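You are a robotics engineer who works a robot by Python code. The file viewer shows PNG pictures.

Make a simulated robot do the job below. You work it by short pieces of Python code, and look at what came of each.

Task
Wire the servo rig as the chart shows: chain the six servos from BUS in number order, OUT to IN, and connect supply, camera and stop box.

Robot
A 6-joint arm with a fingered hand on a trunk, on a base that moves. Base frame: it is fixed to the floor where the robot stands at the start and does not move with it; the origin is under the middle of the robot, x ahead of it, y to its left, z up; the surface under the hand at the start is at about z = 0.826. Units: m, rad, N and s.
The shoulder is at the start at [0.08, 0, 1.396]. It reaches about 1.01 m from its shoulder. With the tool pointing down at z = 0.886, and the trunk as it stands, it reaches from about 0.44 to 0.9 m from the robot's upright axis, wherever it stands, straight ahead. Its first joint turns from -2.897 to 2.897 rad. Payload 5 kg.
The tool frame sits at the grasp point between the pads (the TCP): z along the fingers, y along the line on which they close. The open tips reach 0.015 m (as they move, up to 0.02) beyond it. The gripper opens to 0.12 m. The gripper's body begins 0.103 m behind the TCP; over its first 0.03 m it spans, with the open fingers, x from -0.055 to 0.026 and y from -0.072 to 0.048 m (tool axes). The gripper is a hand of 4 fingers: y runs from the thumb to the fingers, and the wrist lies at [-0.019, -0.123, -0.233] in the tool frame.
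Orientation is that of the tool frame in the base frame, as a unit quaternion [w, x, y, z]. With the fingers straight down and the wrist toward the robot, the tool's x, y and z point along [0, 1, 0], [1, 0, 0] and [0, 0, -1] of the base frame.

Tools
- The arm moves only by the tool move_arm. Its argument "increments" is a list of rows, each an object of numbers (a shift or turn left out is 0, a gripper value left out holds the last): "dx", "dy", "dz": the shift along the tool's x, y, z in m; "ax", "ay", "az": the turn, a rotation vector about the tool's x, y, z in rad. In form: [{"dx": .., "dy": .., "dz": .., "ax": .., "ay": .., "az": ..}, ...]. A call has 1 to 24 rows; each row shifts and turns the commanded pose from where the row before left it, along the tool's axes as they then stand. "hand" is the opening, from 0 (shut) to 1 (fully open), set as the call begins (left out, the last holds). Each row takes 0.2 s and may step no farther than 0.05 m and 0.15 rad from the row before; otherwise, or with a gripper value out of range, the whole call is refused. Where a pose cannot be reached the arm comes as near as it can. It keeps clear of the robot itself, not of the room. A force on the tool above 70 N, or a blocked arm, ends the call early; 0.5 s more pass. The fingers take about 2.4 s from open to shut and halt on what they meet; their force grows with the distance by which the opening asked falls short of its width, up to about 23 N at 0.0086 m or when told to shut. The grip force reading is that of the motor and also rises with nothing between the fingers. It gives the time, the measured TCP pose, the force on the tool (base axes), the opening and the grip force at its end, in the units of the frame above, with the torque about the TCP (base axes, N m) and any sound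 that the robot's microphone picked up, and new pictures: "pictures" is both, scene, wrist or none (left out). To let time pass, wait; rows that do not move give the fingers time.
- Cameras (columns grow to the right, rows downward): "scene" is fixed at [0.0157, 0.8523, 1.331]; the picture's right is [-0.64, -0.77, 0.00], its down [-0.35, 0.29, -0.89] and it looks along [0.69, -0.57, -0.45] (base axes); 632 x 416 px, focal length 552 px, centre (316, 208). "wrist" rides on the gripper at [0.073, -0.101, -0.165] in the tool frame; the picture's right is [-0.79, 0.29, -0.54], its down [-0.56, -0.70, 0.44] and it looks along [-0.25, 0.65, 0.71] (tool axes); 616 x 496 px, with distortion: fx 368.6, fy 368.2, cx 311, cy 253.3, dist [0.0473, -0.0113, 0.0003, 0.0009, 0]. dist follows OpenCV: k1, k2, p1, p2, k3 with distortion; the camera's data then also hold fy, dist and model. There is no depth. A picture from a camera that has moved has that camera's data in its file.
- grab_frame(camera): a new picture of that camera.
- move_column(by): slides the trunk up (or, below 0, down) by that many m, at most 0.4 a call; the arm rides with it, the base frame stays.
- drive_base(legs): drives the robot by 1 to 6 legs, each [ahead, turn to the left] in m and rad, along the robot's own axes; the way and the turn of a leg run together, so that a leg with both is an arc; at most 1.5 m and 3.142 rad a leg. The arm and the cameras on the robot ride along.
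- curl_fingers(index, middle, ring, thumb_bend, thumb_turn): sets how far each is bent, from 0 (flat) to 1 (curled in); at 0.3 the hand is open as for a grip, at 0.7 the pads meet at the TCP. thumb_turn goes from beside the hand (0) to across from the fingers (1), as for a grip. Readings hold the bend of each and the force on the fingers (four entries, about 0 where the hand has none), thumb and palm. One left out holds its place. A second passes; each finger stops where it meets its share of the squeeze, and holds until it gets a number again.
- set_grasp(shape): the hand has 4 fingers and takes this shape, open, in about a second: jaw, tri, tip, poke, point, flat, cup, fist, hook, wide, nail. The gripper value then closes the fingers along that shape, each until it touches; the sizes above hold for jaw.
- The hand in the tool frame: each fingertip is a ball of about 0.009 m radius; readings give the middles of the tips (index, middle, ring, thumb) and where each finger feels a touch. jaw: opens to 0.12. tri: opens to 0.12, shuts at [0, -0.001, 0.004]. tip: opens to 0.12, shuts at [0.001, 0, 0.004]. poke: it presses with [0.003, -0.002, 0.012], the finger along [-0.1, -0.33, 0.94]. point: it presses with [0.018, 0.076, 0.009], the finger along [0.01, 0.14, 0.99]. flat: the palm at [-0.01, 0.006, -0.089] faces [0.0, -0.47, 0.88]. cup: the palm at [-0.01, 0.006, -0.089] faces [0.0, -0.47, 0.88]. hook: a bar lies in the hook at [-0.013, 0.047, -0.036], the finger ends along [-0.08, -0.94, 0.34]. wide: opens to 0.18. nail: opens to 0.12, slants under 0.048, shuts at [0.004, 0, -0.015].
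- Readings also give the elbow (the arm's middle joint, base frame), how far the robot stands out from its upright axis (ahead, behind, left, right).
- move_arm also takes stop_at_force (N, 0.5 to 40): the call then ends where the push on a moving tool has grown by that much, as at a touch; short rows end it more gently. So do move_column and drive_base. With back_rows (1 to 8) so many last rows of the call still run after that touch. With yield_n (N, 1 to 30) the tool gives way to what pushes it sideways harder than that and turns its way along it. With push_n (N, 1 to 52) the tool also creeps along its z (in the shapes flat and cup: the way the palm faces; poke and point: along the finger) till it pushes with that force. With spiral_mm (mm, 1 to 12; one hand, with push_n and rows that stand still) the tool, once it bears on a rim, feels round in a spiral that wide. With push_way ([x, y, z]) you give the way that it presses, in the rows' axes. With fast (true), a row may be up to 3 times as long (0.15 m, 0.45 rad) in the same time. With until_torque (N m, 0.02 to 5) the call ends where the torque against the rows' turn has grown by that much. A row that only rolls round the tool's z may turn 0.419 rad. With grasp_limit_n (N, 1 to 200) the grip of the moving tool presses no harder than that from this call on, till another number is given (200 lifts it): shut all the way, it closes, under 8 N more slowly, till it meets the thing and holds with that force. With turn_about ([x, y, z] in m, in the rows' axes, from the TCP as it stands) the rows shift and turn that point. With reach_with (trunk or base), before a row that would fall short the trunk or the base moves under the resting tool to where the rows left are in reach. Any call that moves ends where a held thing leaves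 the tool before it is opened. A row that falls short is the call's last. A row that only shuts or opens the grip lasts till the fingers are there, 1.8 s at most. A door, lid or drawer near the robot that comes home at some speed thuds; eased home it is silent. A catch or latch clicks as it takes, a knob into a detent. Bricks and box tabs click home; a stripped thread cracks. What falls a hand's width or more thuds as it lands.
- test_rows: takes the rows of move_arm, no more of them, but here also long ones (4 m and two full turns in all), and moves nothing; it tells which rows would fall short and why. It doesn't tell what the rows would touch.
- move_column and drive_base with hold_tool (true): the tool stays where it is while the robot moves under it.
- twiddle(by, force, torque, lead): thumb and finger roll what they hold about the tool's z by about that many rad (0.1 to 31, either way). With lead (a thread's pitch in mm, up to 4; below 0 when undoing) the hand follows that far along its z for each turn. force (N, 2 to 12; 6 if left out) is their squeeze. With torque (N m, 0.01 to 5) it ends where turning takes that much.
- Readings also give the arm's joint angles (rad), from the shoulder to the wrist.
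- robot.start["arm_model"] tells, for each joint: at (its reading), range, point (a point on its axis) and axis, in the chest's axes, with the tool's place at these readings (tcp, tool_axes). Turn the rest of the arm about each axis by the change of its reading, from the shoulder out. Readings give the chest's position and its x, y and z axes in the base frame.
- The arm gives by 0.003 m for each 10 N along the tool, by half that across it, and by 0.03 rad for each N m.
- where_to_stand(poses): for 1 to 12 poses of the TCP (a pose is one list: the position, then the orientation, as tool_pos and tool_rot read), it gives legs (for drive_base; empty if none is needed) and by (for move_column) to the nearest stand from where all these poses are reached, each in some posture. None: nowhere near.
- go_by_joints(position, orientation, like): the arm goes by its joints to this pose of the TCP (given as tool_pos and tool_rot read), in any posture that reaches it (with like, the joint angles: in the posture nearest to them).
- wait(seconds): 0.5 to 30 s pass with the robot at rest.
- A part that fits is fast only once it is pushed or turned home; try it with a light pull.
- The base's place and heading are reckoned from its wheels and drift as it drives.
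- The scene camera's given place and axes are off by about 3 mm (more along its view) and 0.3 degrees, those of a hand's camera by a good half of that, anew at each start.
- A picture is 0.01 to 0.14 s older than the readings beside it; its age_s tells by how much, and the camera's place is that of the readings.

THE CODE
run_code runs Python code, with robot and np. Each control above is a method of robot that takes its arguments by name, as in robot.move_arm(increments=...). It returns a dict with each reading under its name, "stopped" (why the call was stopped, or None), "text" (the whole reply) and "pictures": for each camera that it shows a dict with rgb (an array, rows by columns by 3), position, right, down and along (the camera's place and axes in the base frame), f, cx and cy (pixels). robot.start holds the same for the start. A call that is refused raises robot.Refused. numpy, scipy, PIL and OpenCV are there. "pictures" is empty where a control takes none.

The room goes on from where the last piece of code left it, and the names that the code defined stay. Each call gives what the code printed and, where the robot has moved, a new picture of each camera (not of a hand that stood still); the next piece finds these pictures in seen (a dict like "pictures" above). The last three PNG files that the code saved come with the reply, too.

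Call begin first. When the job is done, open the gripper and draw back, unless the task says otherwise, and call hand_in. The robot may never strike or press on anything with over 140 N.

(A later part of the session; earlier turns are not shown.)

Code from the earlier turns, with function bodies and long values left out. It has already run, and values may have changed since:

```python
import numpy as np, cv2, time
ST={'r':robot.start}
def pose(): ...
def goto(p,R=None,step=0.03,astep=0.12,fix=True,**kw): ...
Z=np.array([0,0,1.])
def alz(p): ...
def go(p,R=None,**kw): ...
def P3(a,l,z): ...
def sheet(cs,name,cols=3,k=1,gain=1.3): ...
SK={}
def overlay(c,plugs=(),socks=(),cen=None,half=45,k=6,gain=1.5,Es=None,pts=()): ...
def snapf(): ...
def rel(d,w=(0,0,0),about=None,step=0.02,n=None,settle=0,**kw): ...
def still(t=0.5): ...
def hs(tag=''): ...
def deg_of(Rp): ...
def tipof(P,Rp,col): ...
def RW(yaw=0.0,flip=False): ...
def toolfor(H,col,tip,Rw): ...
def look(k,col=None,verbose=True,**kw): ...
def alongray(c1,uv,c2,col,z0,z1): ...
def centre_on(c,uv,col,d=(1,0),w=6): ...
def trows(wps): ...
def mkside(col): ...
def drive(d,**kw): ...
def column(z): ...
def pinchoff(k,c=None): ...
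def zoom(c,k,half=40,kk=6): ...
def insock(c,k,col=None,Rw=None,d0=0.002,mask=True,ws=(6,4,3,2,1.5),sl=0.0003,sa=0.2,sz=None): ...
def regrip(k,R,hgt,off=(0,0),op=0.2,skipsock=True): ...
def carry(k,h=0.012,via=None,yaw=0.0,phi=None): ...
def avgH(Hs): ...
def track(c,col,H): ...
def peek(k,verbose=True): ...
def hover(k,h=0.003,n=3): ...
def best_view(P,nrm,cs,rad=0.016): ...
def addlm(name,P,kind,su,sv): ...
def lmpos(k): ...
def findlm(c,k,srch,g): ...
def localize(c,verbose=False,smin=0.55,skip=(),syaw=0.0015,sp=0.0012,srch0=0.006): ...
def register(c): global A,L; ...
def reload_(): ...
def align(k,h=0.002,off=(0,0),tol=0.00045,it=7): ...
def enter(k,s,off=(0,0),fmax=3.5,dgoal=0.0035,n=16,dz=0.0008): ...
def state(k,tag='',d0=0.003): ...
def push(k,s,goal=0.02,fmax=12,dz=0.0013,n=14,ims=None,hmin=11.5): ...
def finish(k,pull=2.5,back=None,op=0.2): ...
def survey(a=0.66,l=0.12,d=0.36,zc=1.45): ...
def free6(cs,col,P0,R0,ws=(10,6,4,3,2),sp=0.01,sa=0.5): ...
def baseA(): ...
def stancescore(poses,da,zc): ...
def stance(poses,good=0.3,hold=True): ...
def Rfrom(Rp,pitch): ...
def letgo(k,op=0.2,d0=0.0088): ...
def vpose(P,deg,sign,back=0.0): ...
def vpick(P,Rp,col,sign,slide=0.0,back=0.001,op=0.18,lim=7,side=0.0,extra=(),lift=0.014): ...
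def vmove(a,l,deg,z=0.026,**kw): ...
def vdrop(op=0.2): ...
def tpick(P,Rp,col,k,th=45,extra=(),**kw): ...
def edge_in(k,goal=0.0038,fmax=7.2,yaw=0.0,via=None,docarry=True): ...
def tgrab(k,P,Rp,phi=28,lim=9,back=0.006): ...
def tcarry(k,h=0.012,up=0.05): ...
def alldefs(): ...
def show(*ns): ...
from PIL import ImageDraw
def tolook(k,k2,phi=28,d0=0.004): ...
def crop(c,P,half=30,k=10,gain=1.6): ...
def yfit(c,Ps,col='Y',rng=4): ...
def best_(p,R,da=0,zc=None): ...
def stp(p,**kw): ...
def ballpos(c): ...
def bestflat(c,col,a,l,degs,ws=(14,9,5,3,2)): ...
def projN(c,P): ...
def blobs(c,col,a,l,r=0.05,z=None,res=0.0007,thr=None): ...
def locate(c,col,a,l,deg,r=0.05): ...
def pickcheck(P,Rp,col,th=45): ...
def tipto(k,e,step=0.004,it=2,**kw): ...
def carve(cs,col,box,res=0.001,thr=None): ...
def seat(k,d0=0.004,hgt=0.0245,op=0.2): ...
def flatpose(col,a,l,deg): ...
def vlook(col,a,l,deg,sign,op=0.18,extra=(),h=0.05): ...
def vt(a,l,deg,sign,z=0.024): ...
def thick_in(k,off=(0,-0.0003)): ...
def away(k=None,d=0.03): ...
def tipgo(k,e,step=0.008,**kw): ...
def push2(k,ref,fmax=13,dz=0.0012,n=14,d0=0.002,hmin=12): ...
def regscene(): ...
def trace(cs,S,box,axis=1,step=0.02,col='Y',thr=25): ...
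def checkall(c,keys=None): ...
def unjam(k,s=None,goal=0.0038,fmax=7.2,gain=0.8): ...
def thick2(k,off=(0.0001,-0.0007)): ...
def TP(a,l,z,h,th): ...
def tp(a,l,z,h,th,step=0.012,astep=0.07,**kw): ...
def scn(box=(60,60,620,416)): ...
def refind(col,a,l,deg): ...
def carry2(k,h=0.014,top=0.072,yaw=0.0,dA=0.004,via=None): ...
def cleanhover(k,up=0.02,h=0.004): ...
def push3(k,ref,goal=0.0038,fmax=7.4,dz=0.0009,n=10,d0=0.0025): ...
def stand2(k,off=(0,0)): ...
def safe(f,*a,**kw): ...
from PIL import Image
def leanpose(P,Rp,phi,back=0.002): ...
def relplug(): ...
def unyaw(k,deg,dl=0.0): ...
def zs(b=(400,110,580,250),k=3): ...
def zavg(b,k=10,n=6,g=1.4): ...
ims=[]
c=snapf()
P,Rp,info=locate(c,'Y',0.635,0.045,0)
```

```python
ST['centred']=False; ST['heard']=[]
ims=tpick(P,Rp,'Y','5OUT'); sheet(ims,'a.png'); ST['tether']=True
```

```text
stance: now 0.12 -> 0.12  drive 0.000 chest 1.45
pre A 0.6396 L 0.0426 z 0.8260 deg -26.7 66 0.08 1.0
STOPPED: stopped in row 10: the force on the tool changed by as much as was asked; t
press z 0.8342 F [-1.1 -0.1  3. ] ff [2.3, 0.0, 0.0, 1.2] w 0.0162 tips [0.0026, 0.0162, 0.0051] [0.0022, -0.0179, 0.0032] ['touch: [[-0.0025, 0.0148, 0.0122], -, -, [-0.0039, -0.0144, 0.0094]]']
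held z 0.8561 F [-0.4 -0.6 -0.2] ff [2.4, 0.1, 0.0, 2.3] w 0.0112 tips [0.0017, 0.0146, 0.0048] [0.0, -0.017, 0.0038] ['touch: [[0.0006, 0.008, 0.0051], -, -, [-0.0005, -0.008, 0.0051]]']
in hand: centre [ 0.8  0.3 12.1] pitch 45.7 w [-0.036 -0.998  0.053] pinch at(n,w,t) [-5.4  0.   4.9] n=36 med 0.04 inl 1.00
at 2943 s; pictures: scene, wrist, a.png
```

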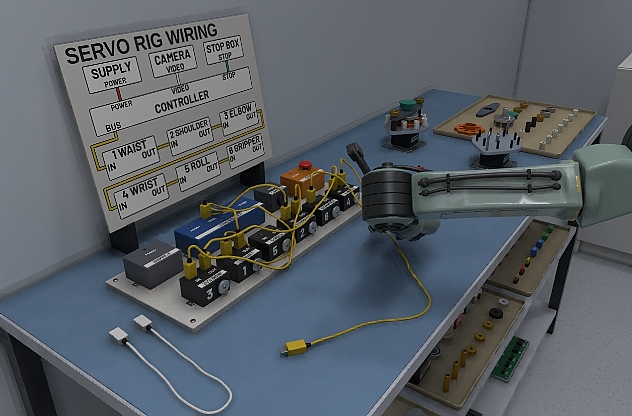

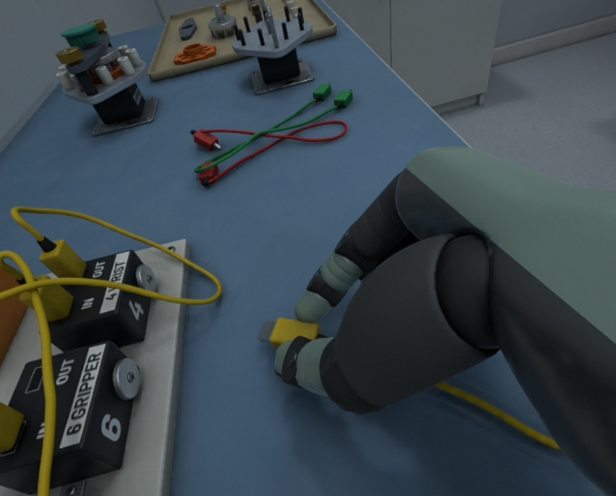

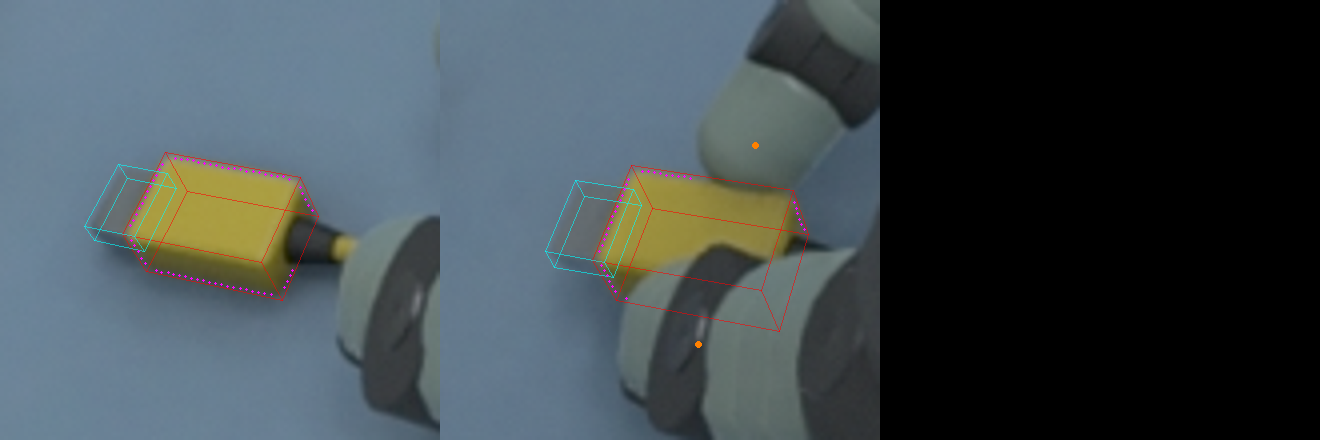

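```python
k='5OUT'; carry2(k,h=0.028,top=0.068); o=look(k,sp=0.1,np_=4); ST['H']=o['H']; hs('over'); sheet([o['im'],crop(o['c'],SK[k][1]+0.01*Z,70,5,2.0)],'a.png')
```

```text
loc [ 0.8 -2.6  0.7] rot [ 0.8 -0.6 -3.5] sd [0.12 0.08 0.12] n 26 med err 0.09 max 0.25
carried: F [-0.2  0.2 -0.4] []
5OUT tip-socket (A,L,Z) [ 3.91 -3.05 26.82] tilt [-2.4  0.7 -3.3] | socks 21 sd [0.12 0.1  0.1 ] | in hand: centre [ 1.3 -0.1 11.5] pitch 45.4 w [-0.024 -1.    -0.018] pinch at(n,w,t) [-5.4 -0.   4.2] n=33 med 0.06 inl 1.00
over z 0.9240 F [ 0.4 -0.1  0.2] ff [2.5, 0.1, 0.1, 2.4] w 0.0124 tips [0.0017, 0.0146, 0.0048] [0.0011, -0.016, 0.0038] ['touch: [[0.0005, 0.008, 0.0045], -, -, [0.0005, -0.0084, 0.005]]']
at 2968 s; pictures: scene, wrist
```

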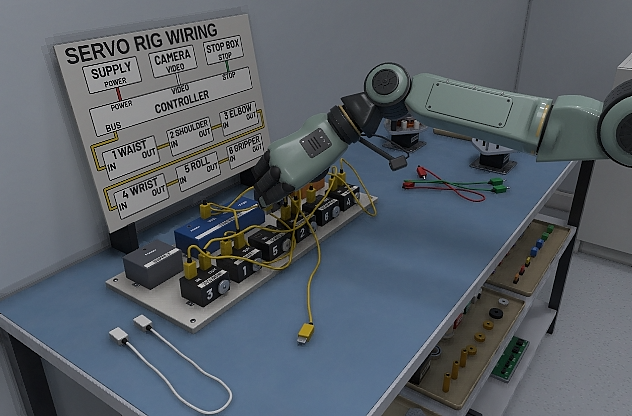

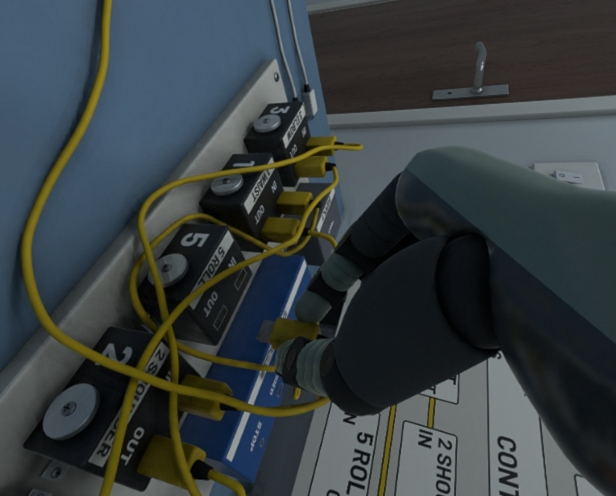

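```python
o,ims=cleanhover(k,up=0,h=0.0035); ST['H']=avgH([ST['H'],o['H']]); s=align(k,off=(-0.0002,0.0),h=0.0016); print((s['e']*1000).round(1))
sheet(ims[-1:]+[s['im'],crop(s['c'],SK[k][1]+0.005*Z,22,12,3.0)],'a.png')
```

```text
5OUT tip-socket (A,L,Z) [ 3.94 -2.97 26.8 ] tilt [-2.3  0.7 -3.3] | socks 21 sd [0.12 0.1  0.1 ] | in hand: centre [ 1.3 -0.1 11.5] pitch 45.4 w [-0.024 -1.    -0.017] pinch at(n,w,t) [-5.5 -0.   4.3] n=32 med 0.09 inl 1.00
5OUT tip-socket (A,L,Z) [-1.12  0.02  4.15] tilt [0.3 0.4 0.6] | socks 18 sd [0.12 0.12 0.1 ] | in hand: centre [ 1.2 -0.1 11.4] pitch 45.1 w [-0.025 -1.    -0.011] pinch at(n,w,t) [-5.5 -0.   4.3] n=32 med 0.06 inl 1.00
F [ 0.1 -0.2 -0. ] []
[0.2 0.8 0.7]
at 2980 s; pictures: scene, wrist, a.png
```

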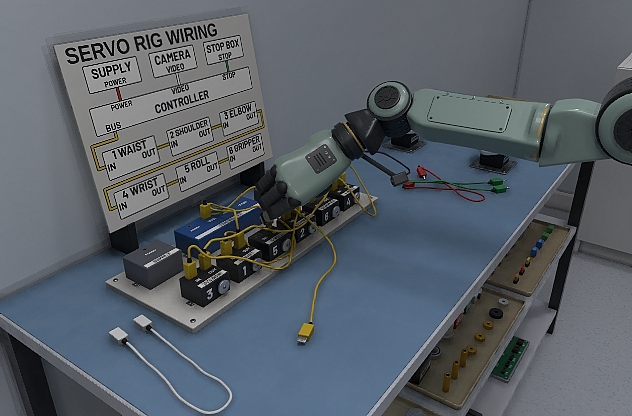

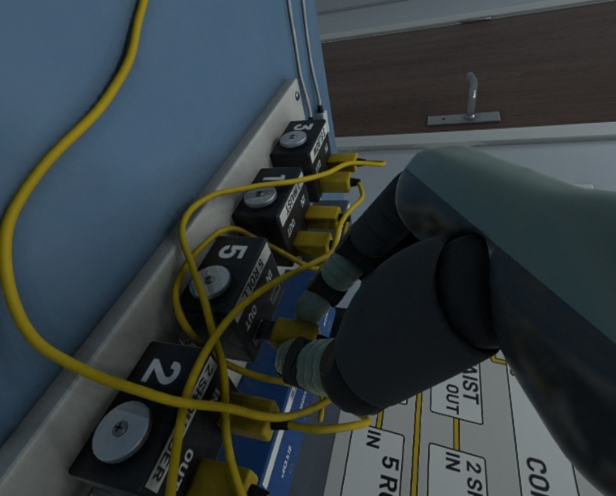

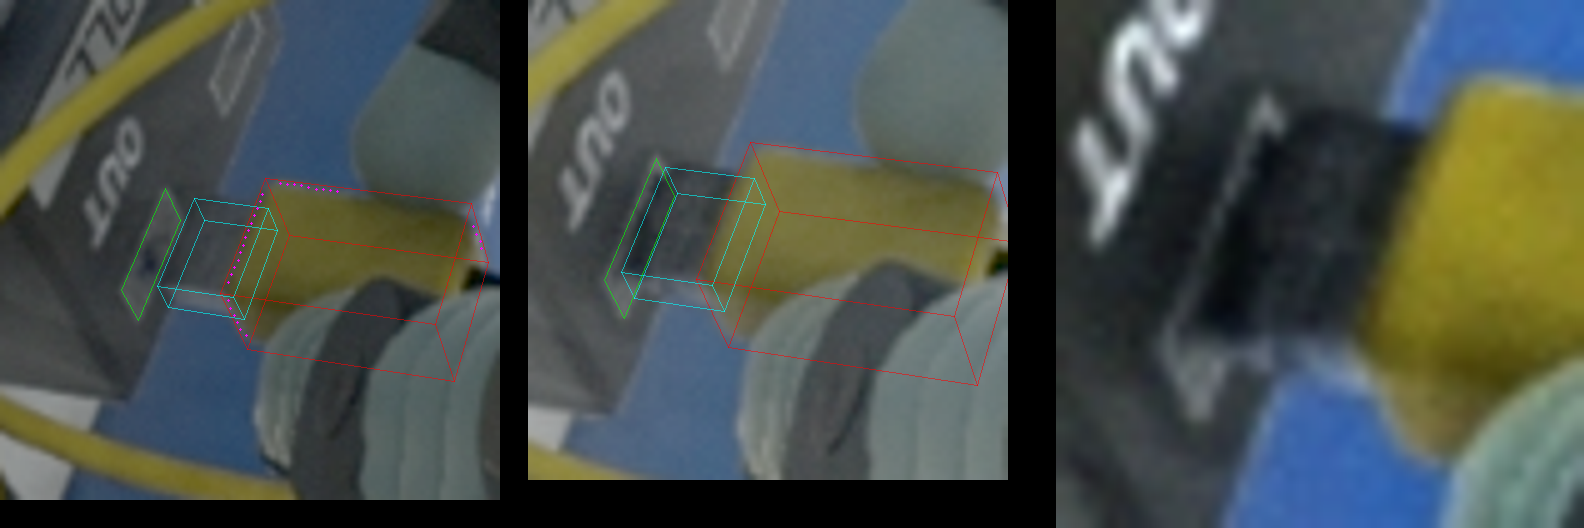

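```python
s=enter(k,s,off=(-0.0002,-0.0001)); ims=s['ims'][-1:]
s2=state(k,d0=-s['e'][2]); print(*ST['log']); ims+=[s2['im'],crop(s2['c'],SK[k][1]+0.005*Z,20,12,3.0)]
sheet(ims,'a.png')
```

```text
enter: in steps 9 tip [ 0.1 -0.1 -2.3] F [-0.7  0.6  4.5]
  pinch [-4.8 -0.3 24. ] on plug [-4.  -0.8  3.7] F [-1.1  0.1  4.2] ff 7.1 depth 1.9 lean -3 -2 yaw 5 n=28
at 2993 s; pictures: scene, wrist, a.png
```

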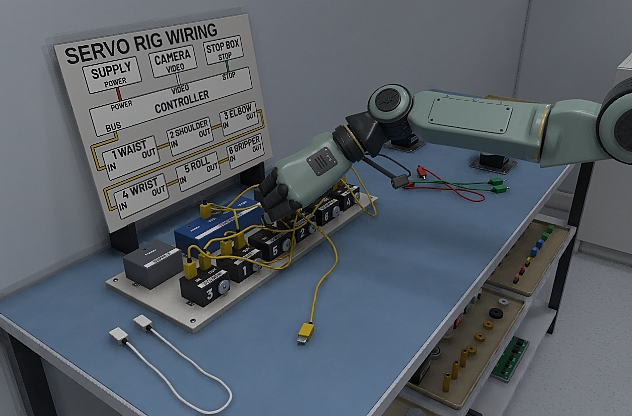

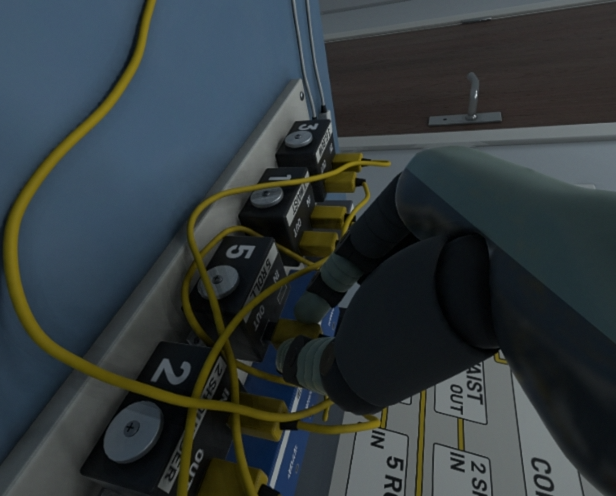

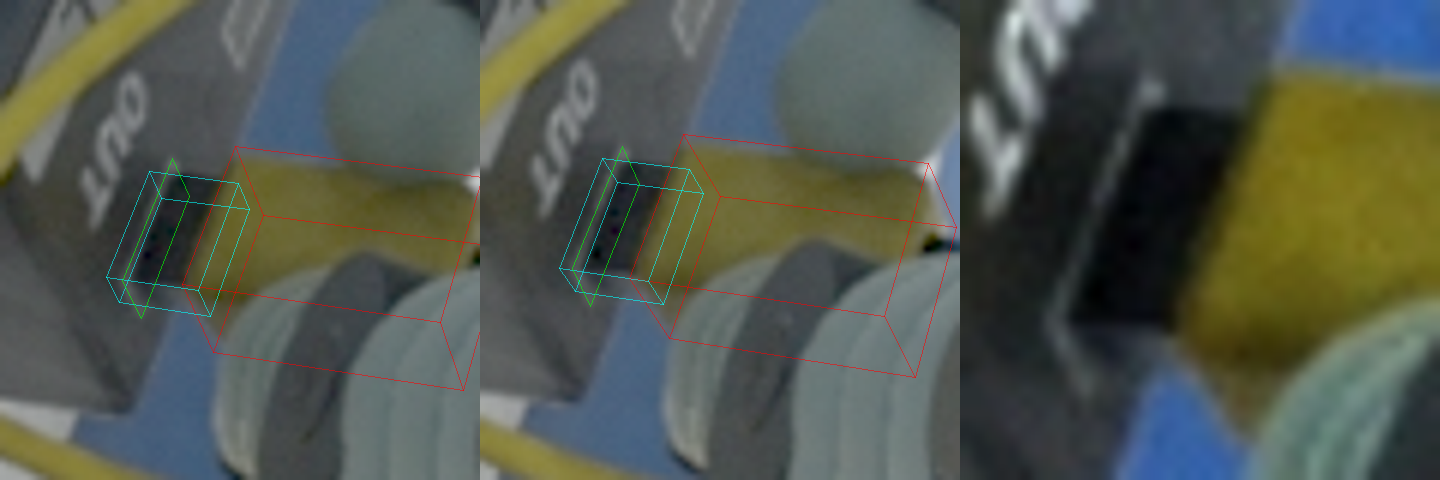

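```python
s2=unyaw(k,3,0.0); d,im2=push3(k,(-4.0,0.2),n=7,fmax=7.0,goal=0.0038); s2=state(k,d0=d); print(*ST['log']); sheet([s2['im'],crop(s2['c'],SK[k][1]+0.005*Z,20,12,3.0)],'a.png')
```

```text
pinch [-5.   0.1 23.7] on plug [-4.  -0.5  4.1] F [-0.2 -0.2  2.3] ff 3.6 depth 2.1 lean -2 -1 yaw 1 n=32
  pinch [-4.9  0.1 23.5] F [-0.4  0.3  1.3] depth 2.4 lean -0 -1 yaw -0 n 30
  pinch [-3.9 -0.3 23.5] F [-1.  -0.   3.1] depth 2.4 lean 1 -1 yaw 3 n 27
  pinch [-3.8 -0.1 23. ] F [-1.   0.1  3.9] depth 2.5 lean 0 -1 yaw 3 n 27
  pinch [-4.   0.  22.3] F [-1.3  0.2  4.3] depth 3.1 lean 0 -1 yaw 1 n 27
  pinch [-3.5  0.3 22.1] F [-1.1 -0.5  5.8] depth 3.0 lean 0 -1 yaw 3 n 28
  pinch [-4.6  0.5 21.8] F [-0.7 -0.7  5.4] depth 3.3 lean -0 1 yaw 3 n 27
  pinch [-3.8  0.1 21.2] F [-1.3 -0.3  6.2] depth 3.7 lean 0 -0 yaw 2 n 27
  pinch [-3.7  0.  21.2] on plug [-2.9 -0.4  3.7] F [-1.2  0.   6.1] ff 6.3 depth 3.8 lean -0 -1 yaw 2 n=25
at 3014 s; pictures: scene, wrist, a.png
```

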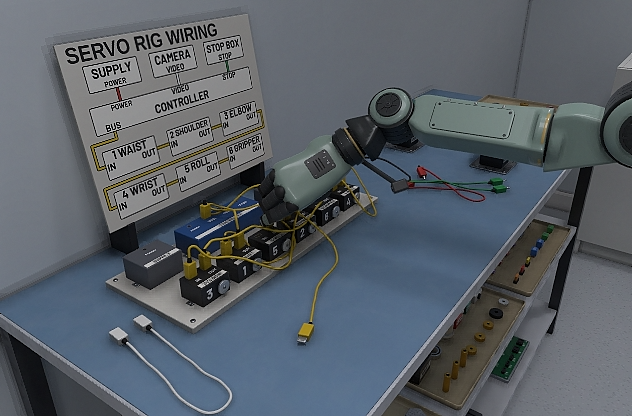

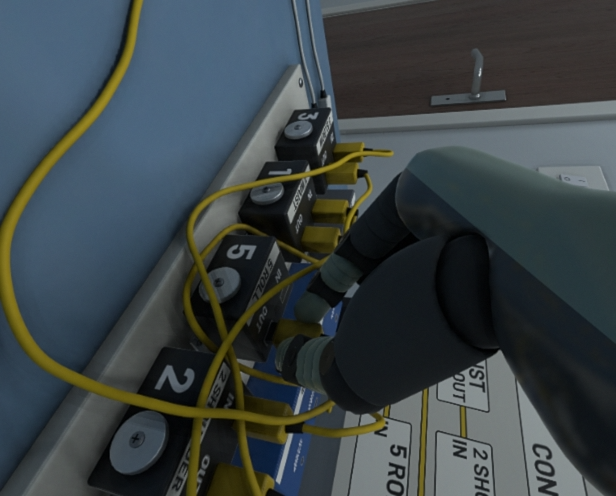

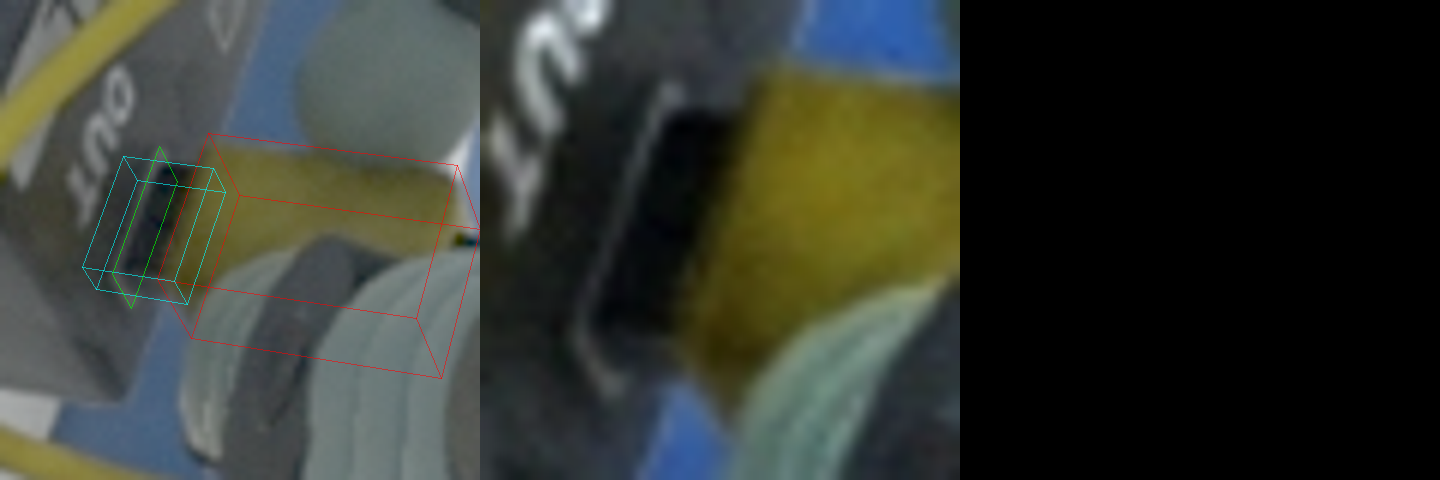

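```python
im,info=letgo(k,op=0.19,d0=0.0038); ims=[im]
if info['x'][0]>0.0025:
    s,im2=seat(k); ims+=im2
sheet(ims,'a.png')
```

```text
released: depth 4.1 off [-0.1  0.1] top leans (A,L) 0.3 -0.7 yaw 3.5 sd [1.  1.8 1.9] n=51 med 0.08 F [-0.1  0.2 -0.1]
regrip off [-0.4 -0.8 -0.4] 16
  pinch [-0.4  1.1 24. ] on plug [-5.9 -0.8 -0.3] F [-0.   0.6  0.1] ff 12.9 depth 3.9 lean -1 -0 yaw 4 n=52
  >> heard: snap
snap [(4.2, 2.7), (4.4, 4.6), (4.2, 5.5), (4.5, 6.6), (4.6, 7.1), (6.7, 6.7), (8.8, 6.7), (9.1, 7.0)]   pinch [-0.8  0.  18.6] on plug [-5.9  0.2  1.1] F [0.3 0.8 7. ] ff 13.5 depth 9.1 lean 1 0 yaw 2 n=52
released: depth 9.5 off [0.  0.2] top leans (A,L) 4.8 1.0 yaw 5.4 sd [0.9 1.7 1.6] n=59 med 0.13 F [-0.1  0.1 -0. ]
depth 9.1 off [ 0.1 -0.2] top leans (A,L) 0.5 0.6 yaw -2.0 sd [0.9 2.1 1.5] n=63 med 0.06
at 3050 s; pictures: scene, wrist, a.png
```

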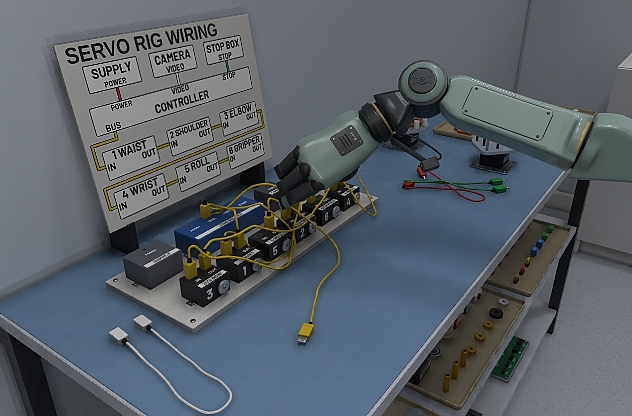

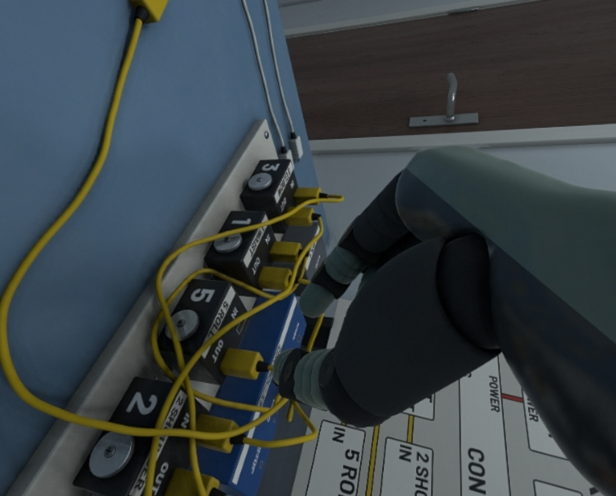

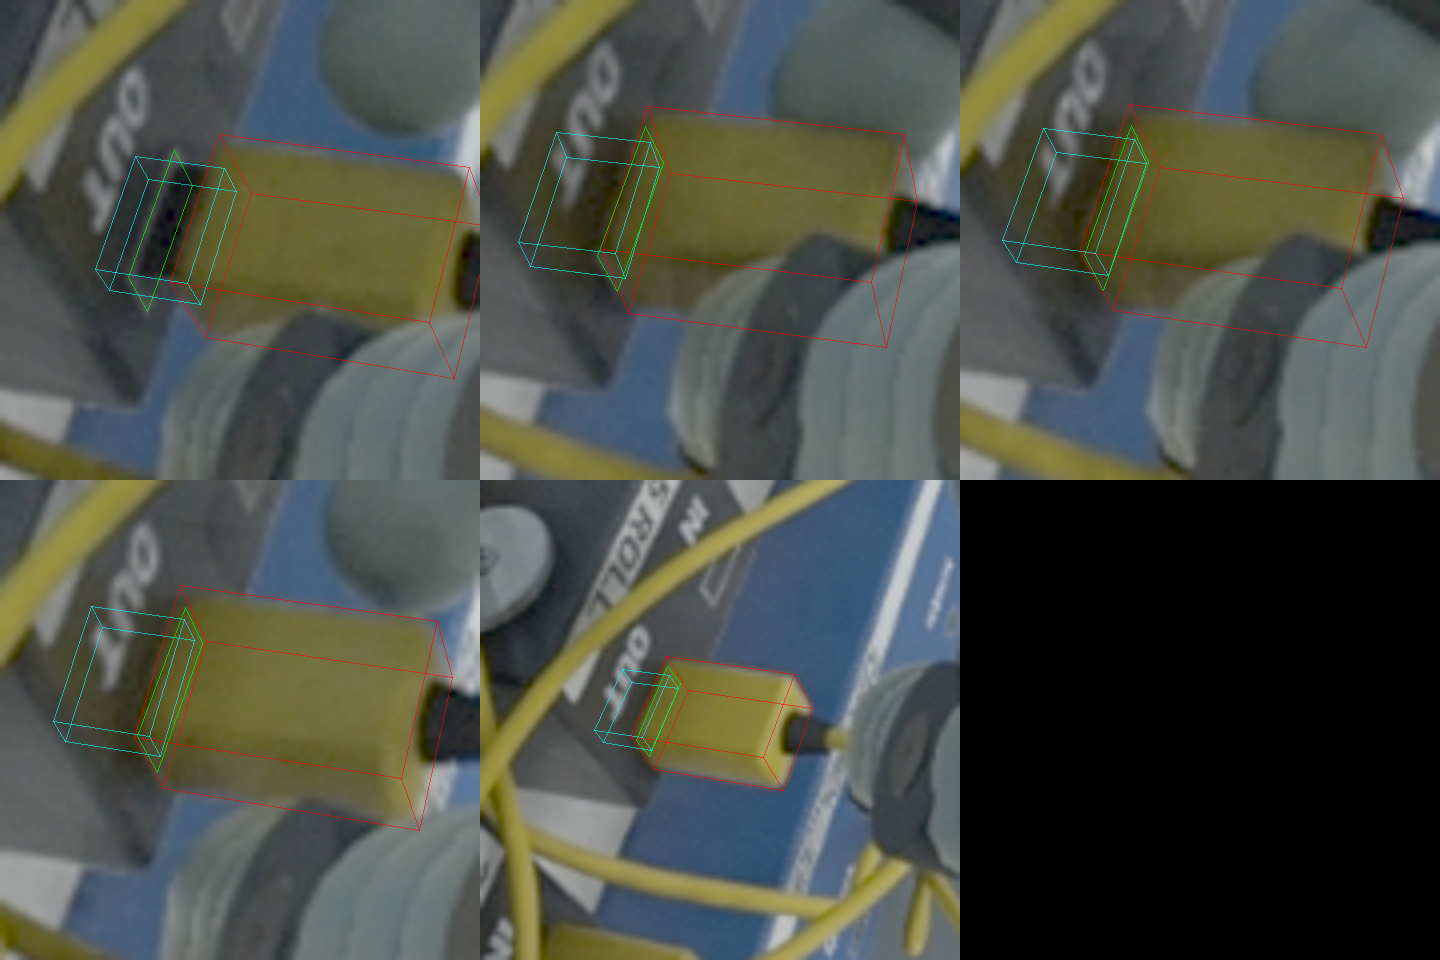

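```python
ST['tether']=False; cs=[]
p0,R0=pose(); go(np.r_[p0[:2],0.985],step=0.015); still(); cs.append(localize(snapf())[0])
for w in [(0.78,0.15,0.985,150,-25),(0.79,0.15,0.985,115,-15),(0.80,0.17,0.985,85,-15),(0.79,0.19,0.985,60,-5)]:
    try:
        tp(*w,step=0.02,astep=0.1,minclear=0.02); still(); c,li=localize(snapf()); cs.append(c); print(li['n'])
    except RuntimeError as e: print(e)
sheet([crop(c,SK['5IN'][1]+P3(0.01,0.0,0.025),110,3,1.6) for c in cs],'a.png')
def carveplot(cs,box,col='Y',res=0.0012,name='b.png',marks=()):
    g,v=carve(cs,col,box,res); g=g[v>0.6]
    import matplotlib; matplotlib.use('Agg'); import matplotlib.pyplot as plt
    f,ax=plt.subplots(2,1,figsize=(11,12),gridspec_kw=dict(height_ratios=[1.5,1])); o=np.argsort(g[:,2]); g=g[o]
    s=ax[0].scatter(g[:,1],g[:,0],c=g[:,2],s=6,cmap='turbo'); f.colorbar(s,ax=ax[0]); ax[0].invert_xaxis(); ax[0].set_aspect(1); ax[0].grid()
    s=ax[1].scatter(g[:,1],g[:,2],c=g[:,0],s=6,cmap='turbo'); f.colorbar(s,ax=ax[1]); ax[1].invert_xaxis(); ax[1].set_aspect(1); ax[1].grid()
    for m in marks: a=alz(SK[m][1]); ax[0].plot(a[1],a[0],'k+',ms=14); ax[1].plot(a[1],a[2],'k+',ms=14)
    f.tight_layout(); f.savefig(name,dpi=100); plt.close(f); return g
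try: g=carveplot(cs,[(0.72,0.90),(0.10,0.32),(0.868,0.95)],marks=['5IN','VIDEO','STOP','POWER'])
except Exception as e: print('ERR',e)
```

```text
29
25
19
21
ERR No module named 'matplotlib'
at 3060 s; pictures: scene, wrist, a.png
```

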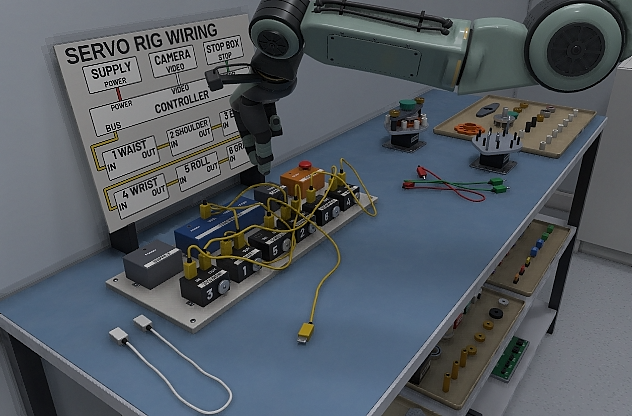

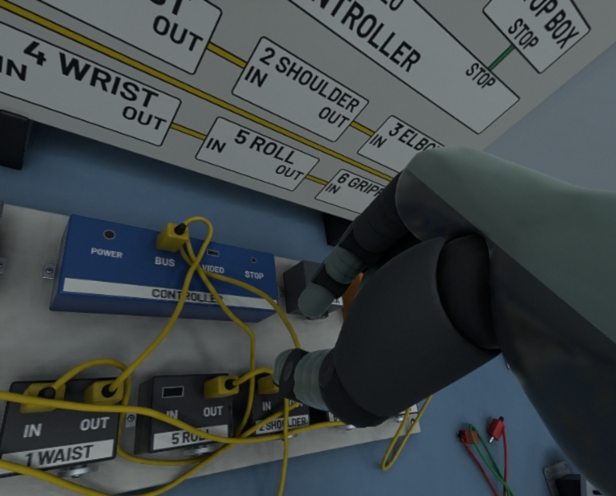

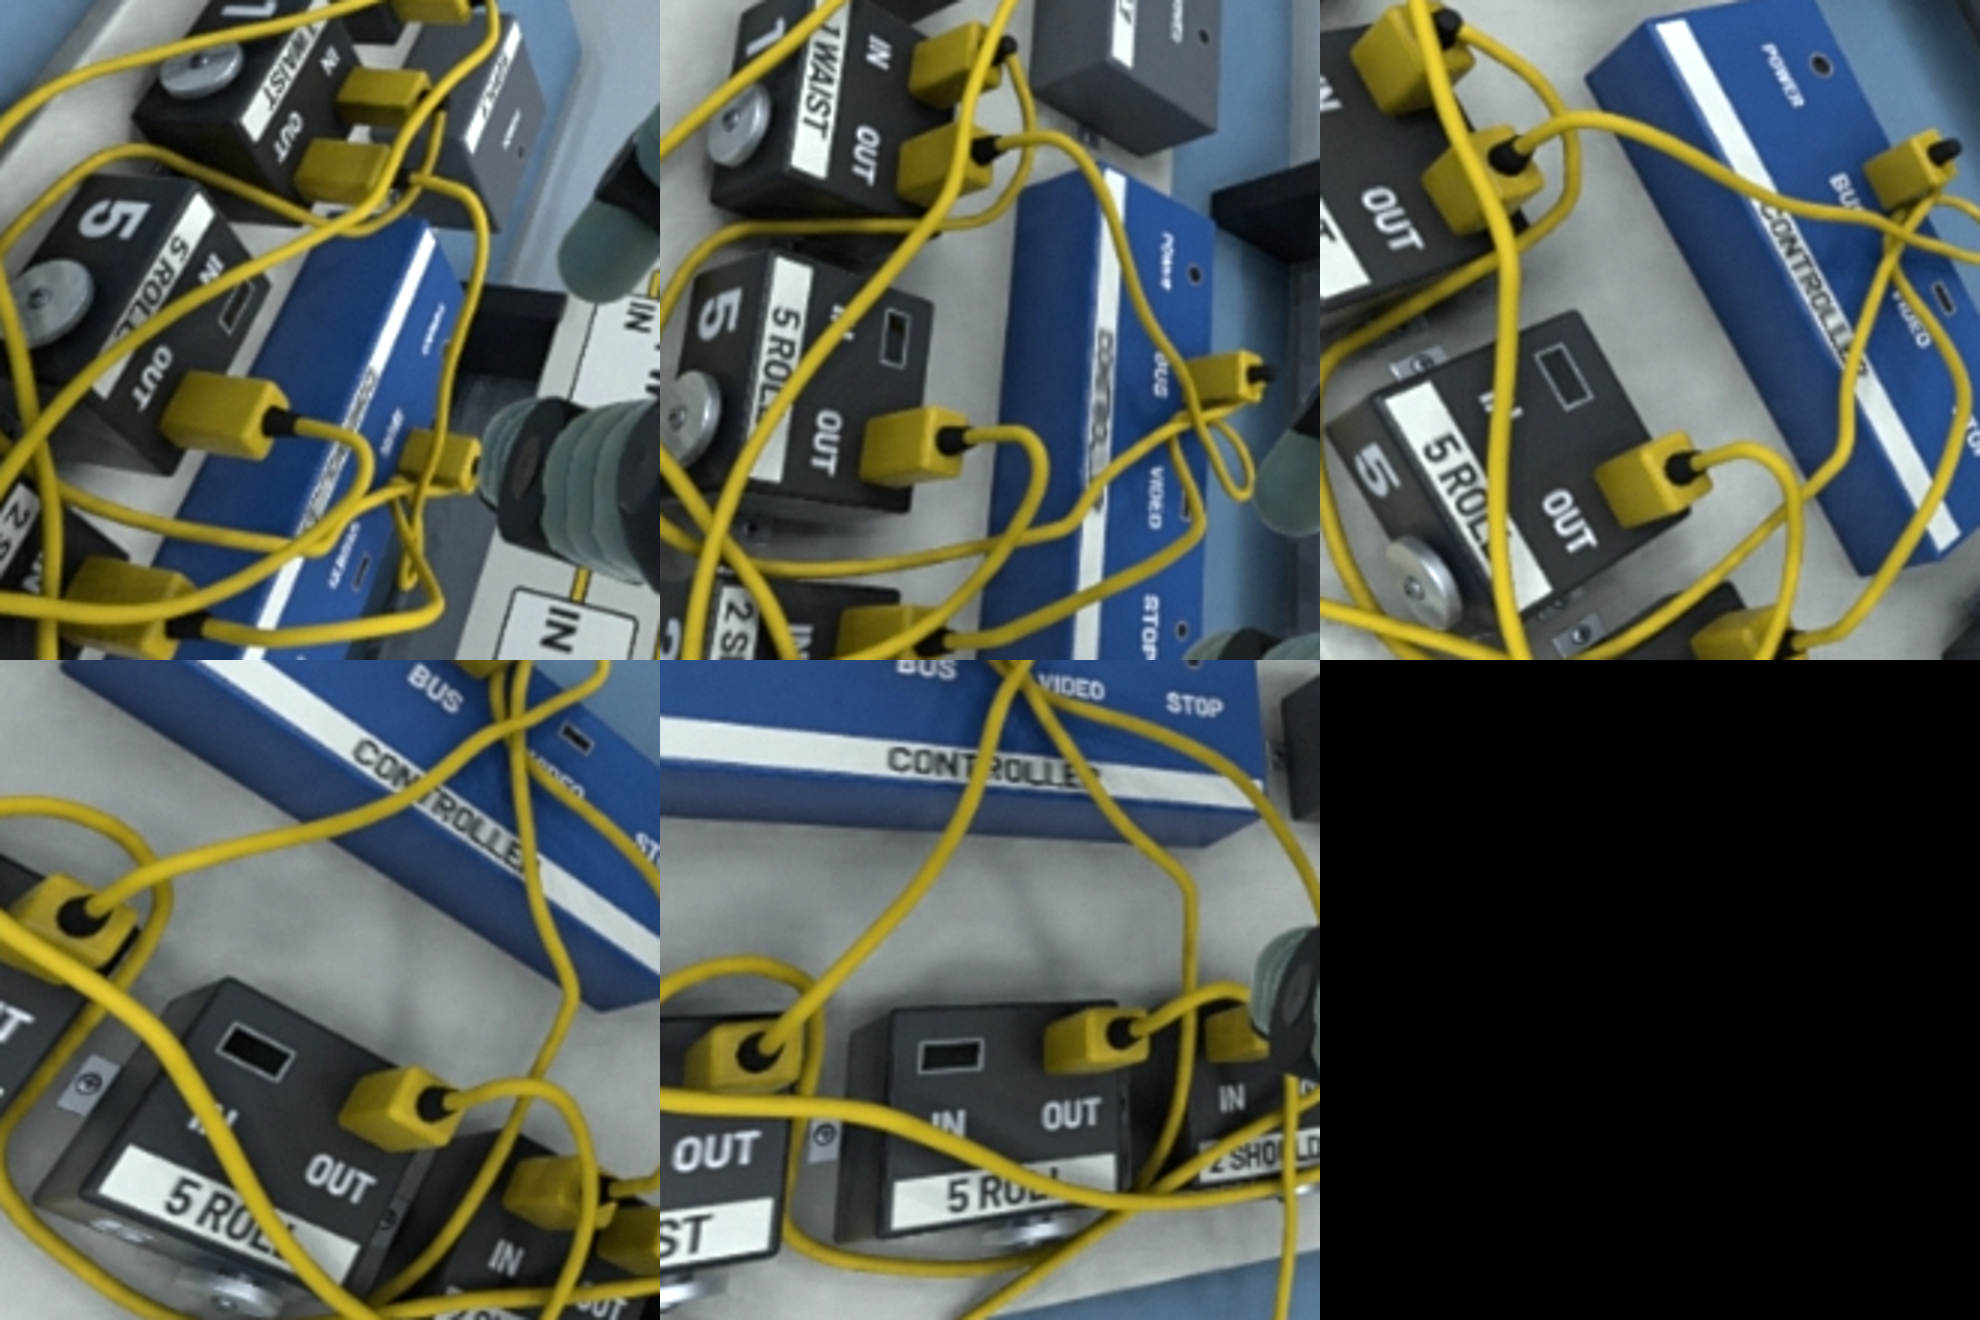

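```python
import cv2
def carveplot(cs,box,col='Y',res=0.0012,name='b.png',marks=(),S=4000,vmin=0.4):
    g,v=carve(cs,col,box,res); g=g[v>vmin]
    (a0,a1),(l0,l1),(z0,z1)=box; W=int((l1-l0)*S); H1=int((a1-a0)*S); H2=int((z1-z0)*S)
    im=Image.new('RGB',(W+60,H1+H2+30),'white'); D=ImageDraw.Draw(im)
    cm=cv2.applyColorMap(np.arange(256,dtype=np.uint8)[None],cv2.COLORMAP_TURBO)[0][:,::-1]
    X=lambda l:(l1-l)*S; Y1=lambda a:(a1-a)*S; Y2=lambda z:H1+20+(z1-z)*S
    for l in np.arange(np.ceil(l0*100),l1*100+.01)/100: D.line([X(l),0,X(l),im.height],fill=(225,225,225)); D.text((X(l)-8,H1+4),'%.0f'%(l*1000),fill='black')
    for a in np.arange(np.ceil(a0*100),a1*100+.01)/100: D.line([0,Y1(a),W,Y1(a)],fill=(225,225,225)); D.text((W+3,Y1(a)-5),'%.0f'%(a*1000),fill='black')
    for z in np.arange(np.ceil(z0*100),z1*100+.01)/100: D.line([0,Y2(z),W,Y2(z)],fill=(225,225,225)); D.text((W+3,Y2(z)-5),'%.0f'%(z*1000),fill='black'); D.rectangle([W+30,Y2(z)-10,W+55,Y2(z)+10],fill=tuple(cm[int(np.clip((z-z0)/(z1-z0),0,1)*255)].tolist()))
    r=res*S*0.6
    for p in g[np.argsort(g[:,2])]: D.rectangle([X(p[1])-r,Y1(p[0])-r,X(p[1])+r,Y1(p[0])+r],fill=tuple(cm[int((p[2]-z0)/(z1-z0)*255)].tolist()))
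    for p in g[np.argsort(-g[:,0])]: D.rectangle([X(p[1])-r,Y2(p[2])-r,X(p[1])+r,Y2(p[2])+r],fill=tuple(cm[int((p[0]-a0)/(a1-a0)*255)].tolist()))
    for m in marks:
        a=alz(SK[m][1]); D.ellipse([X(a[1])-8,Y1(a[0])-8,X(a[1])+8,Y1(a[0])+8],outline='magenta',width=3); D.text((X(a[1])+10,Y1(a[0])),m,fill='magenta')
    im.save(name); return g
g=carveplot(cs[1:],[(0.72,0.92),(0.11,0.32),(0.868,0.95)],marks=['5IN','VIDEO','STOP','POWER'],S=4500)
```

```text
at 3060 s; pictures: b.png
```

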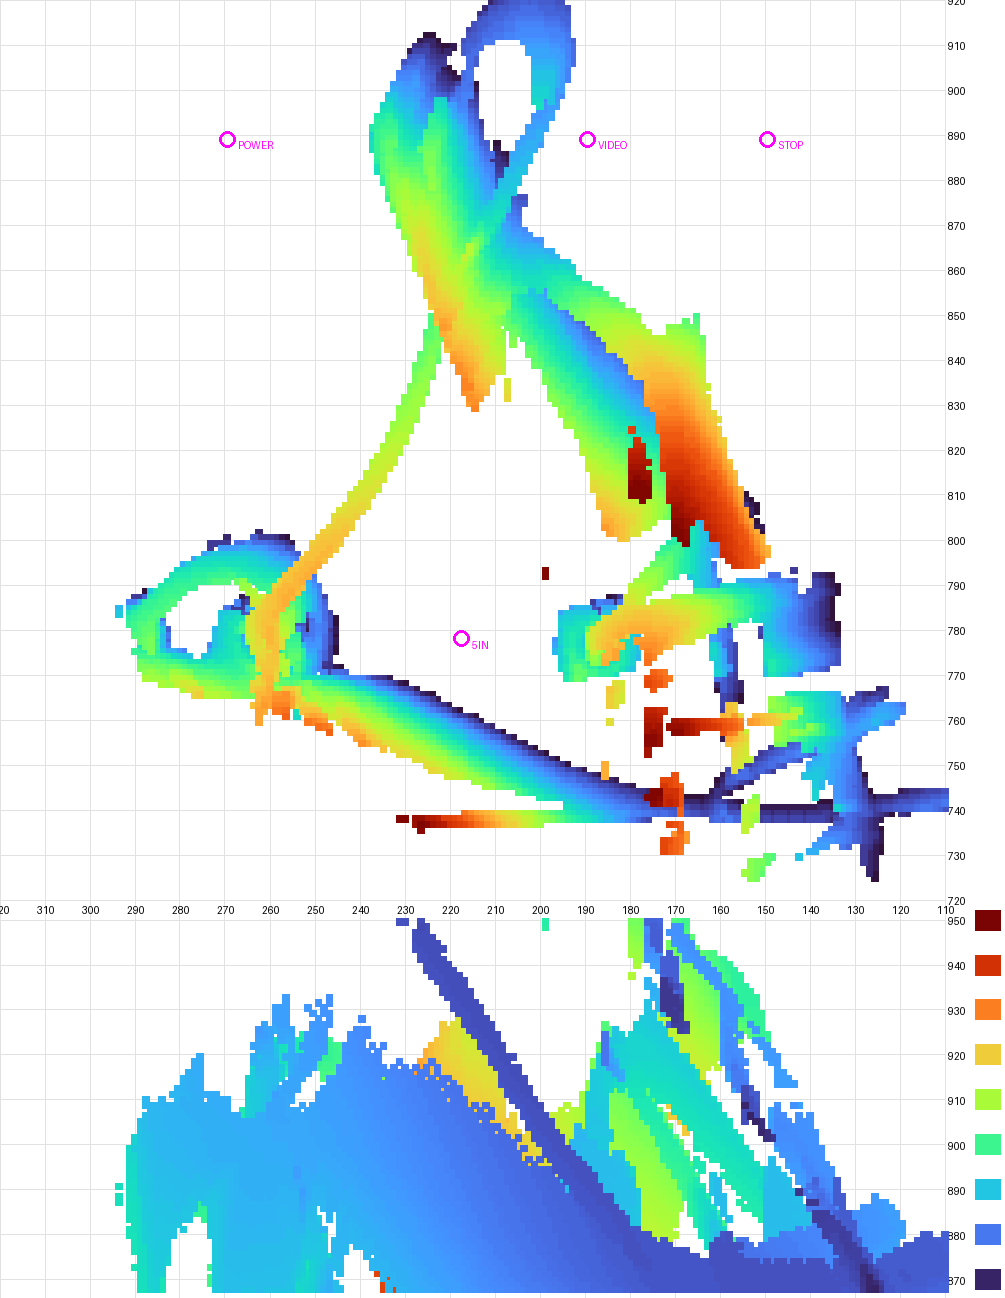

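```python
tp(0.78,0.10,0.985,90,-12,step=0.02,minclear=0.02)
ST['centred']=True; phi=14
P,Rp,info,im=tolook('6IN','5IN',phi,d0=0.005); sheet([im],'a.png')
```

```text
loc [ 0.1  0.1 -0.1] rot [-0.8  0.3  1.7] sd [0.12 0.11 0.11] n 25 med err 0.10 max 0.20
depth 5.9 off [-0.1 -0.2] top leans (A,L) -1.8 -0.2 yaw 3.1 sd [0.8 0.5 0.9] n=57 med 0.08 26
at 3066 s; pictures: scene, wrist, a.png
```

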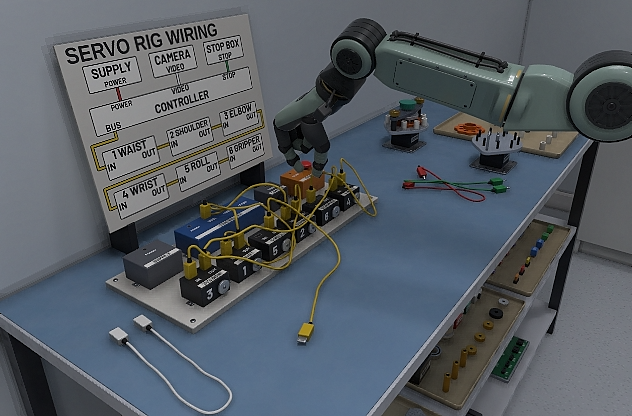

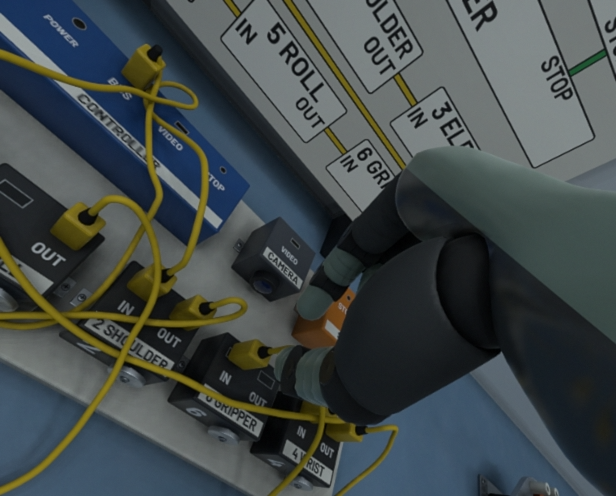

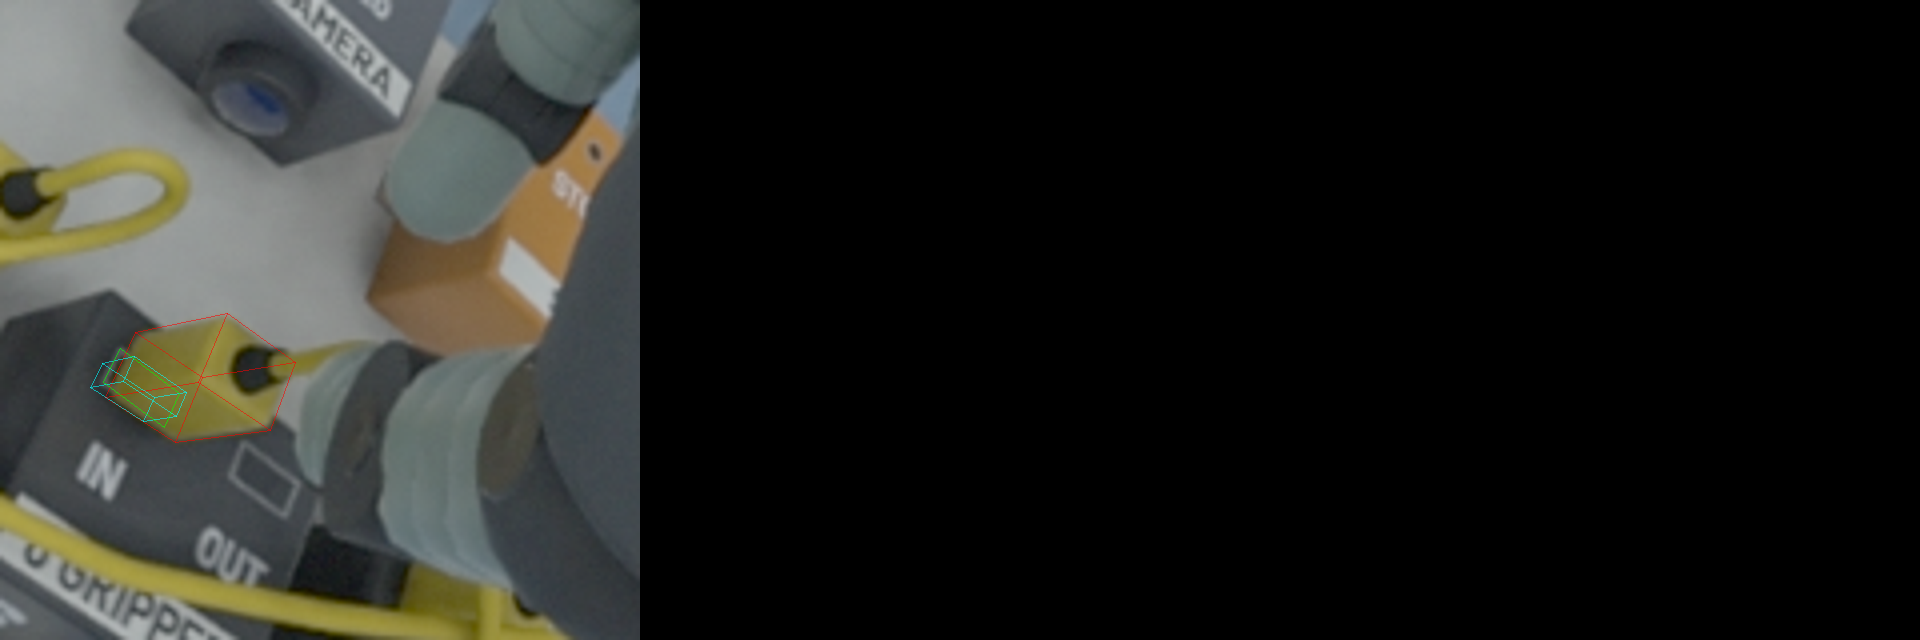

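```python
ims=[tgrab('6IN',P,Rp,phi)]; ST['tether']=True
k='5IN'; ST['Rw']=RW(np.radians(-90)); ST['heard']=[]
def tipw(e,step=0.01,**kw):
    p,R=toolfor(ST['H'],ST['col'],SK[k][1]+P3(*e),ST['Rw']); r=goto(p,R,step=step,**kw); F=still(0.5); print(e,alz(F).round(1),r['stopped'],ST['heard']); return r
for e in [(0,-0.152,0.052),(-0.07,-0.135,0.055),(-0.07,-0.05,0.055),(-0.06,0.0,0.052),(-0.005,0.002,0.048)]:
    r=tipw(e,stop_at_force=2.0)
    if r['stopped']: break
register(snapf()); o=look(k,sp=0.1); ST['H']=o['H']; ims+=[o['im'],crop(o['c'],SK[k][1]+0.015*Z,80,4,1.8)]; sheet(ims,'a.png')
```

```text
regrip off [-0.3  0.4  0.2] 23
out z 0.9058 F [-0.4  0.1 -0.5] ff [8.1, 0.0, 0.1, 8.1] w 0.0066 tips [0.0038, 0.0117, 0.0056] [-0.001, -0.0135, 0.0028] ['touch: [[0.0018, 0.0049, 0.0051], -, -, [-0.0003, -0.0057, 0.0024]]']
in hand: centre [ 4.2 -0.6  9.9] pitch 80.7 w [-0.026 -1.     0.016] pinch at(n,w,t) [-6.3  0.  -2.3] n=41 med 0.10 inl 1.00
(0, -0.152, 0.052) [-0.3  0.1 -0.2] None []
(-0.07, -0.135, 0.055) [-0.3  0.4 -0.4] None []
(-0.07, -0.05, 0.055) [ 0.3 -0.6  0.1] None []
(-0.06, 0.0, 0.052) [ 0.4 -0.6 -0.2] None []
(-0.005, 0.002, 0.048) [-0.2  0.3 -0.2] None []
loc [-0.4 -0.   1.2] rot [-1.1  0.7 -0.1] sd [0.08 0.07 0.1 ] n 25 med err 0.10 max 0.27
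5IN tip-socket (A,L,Z) [-5.16  0.81 46.85] tilt [-0.2  1.7 -0.9] | socks 24 sd [0.08 0.07 0.1 ] | in hand: centre [ 4.9 -0.6  9.7] pitch 81.0 w [-0.014 -1.    -0.02 ] pinch at(n,w,t) [-6.2  0.  -2.8] n=39 med 0.06 inl 1.00
at 3097 s; pictures: scene, wrist, a.png
```

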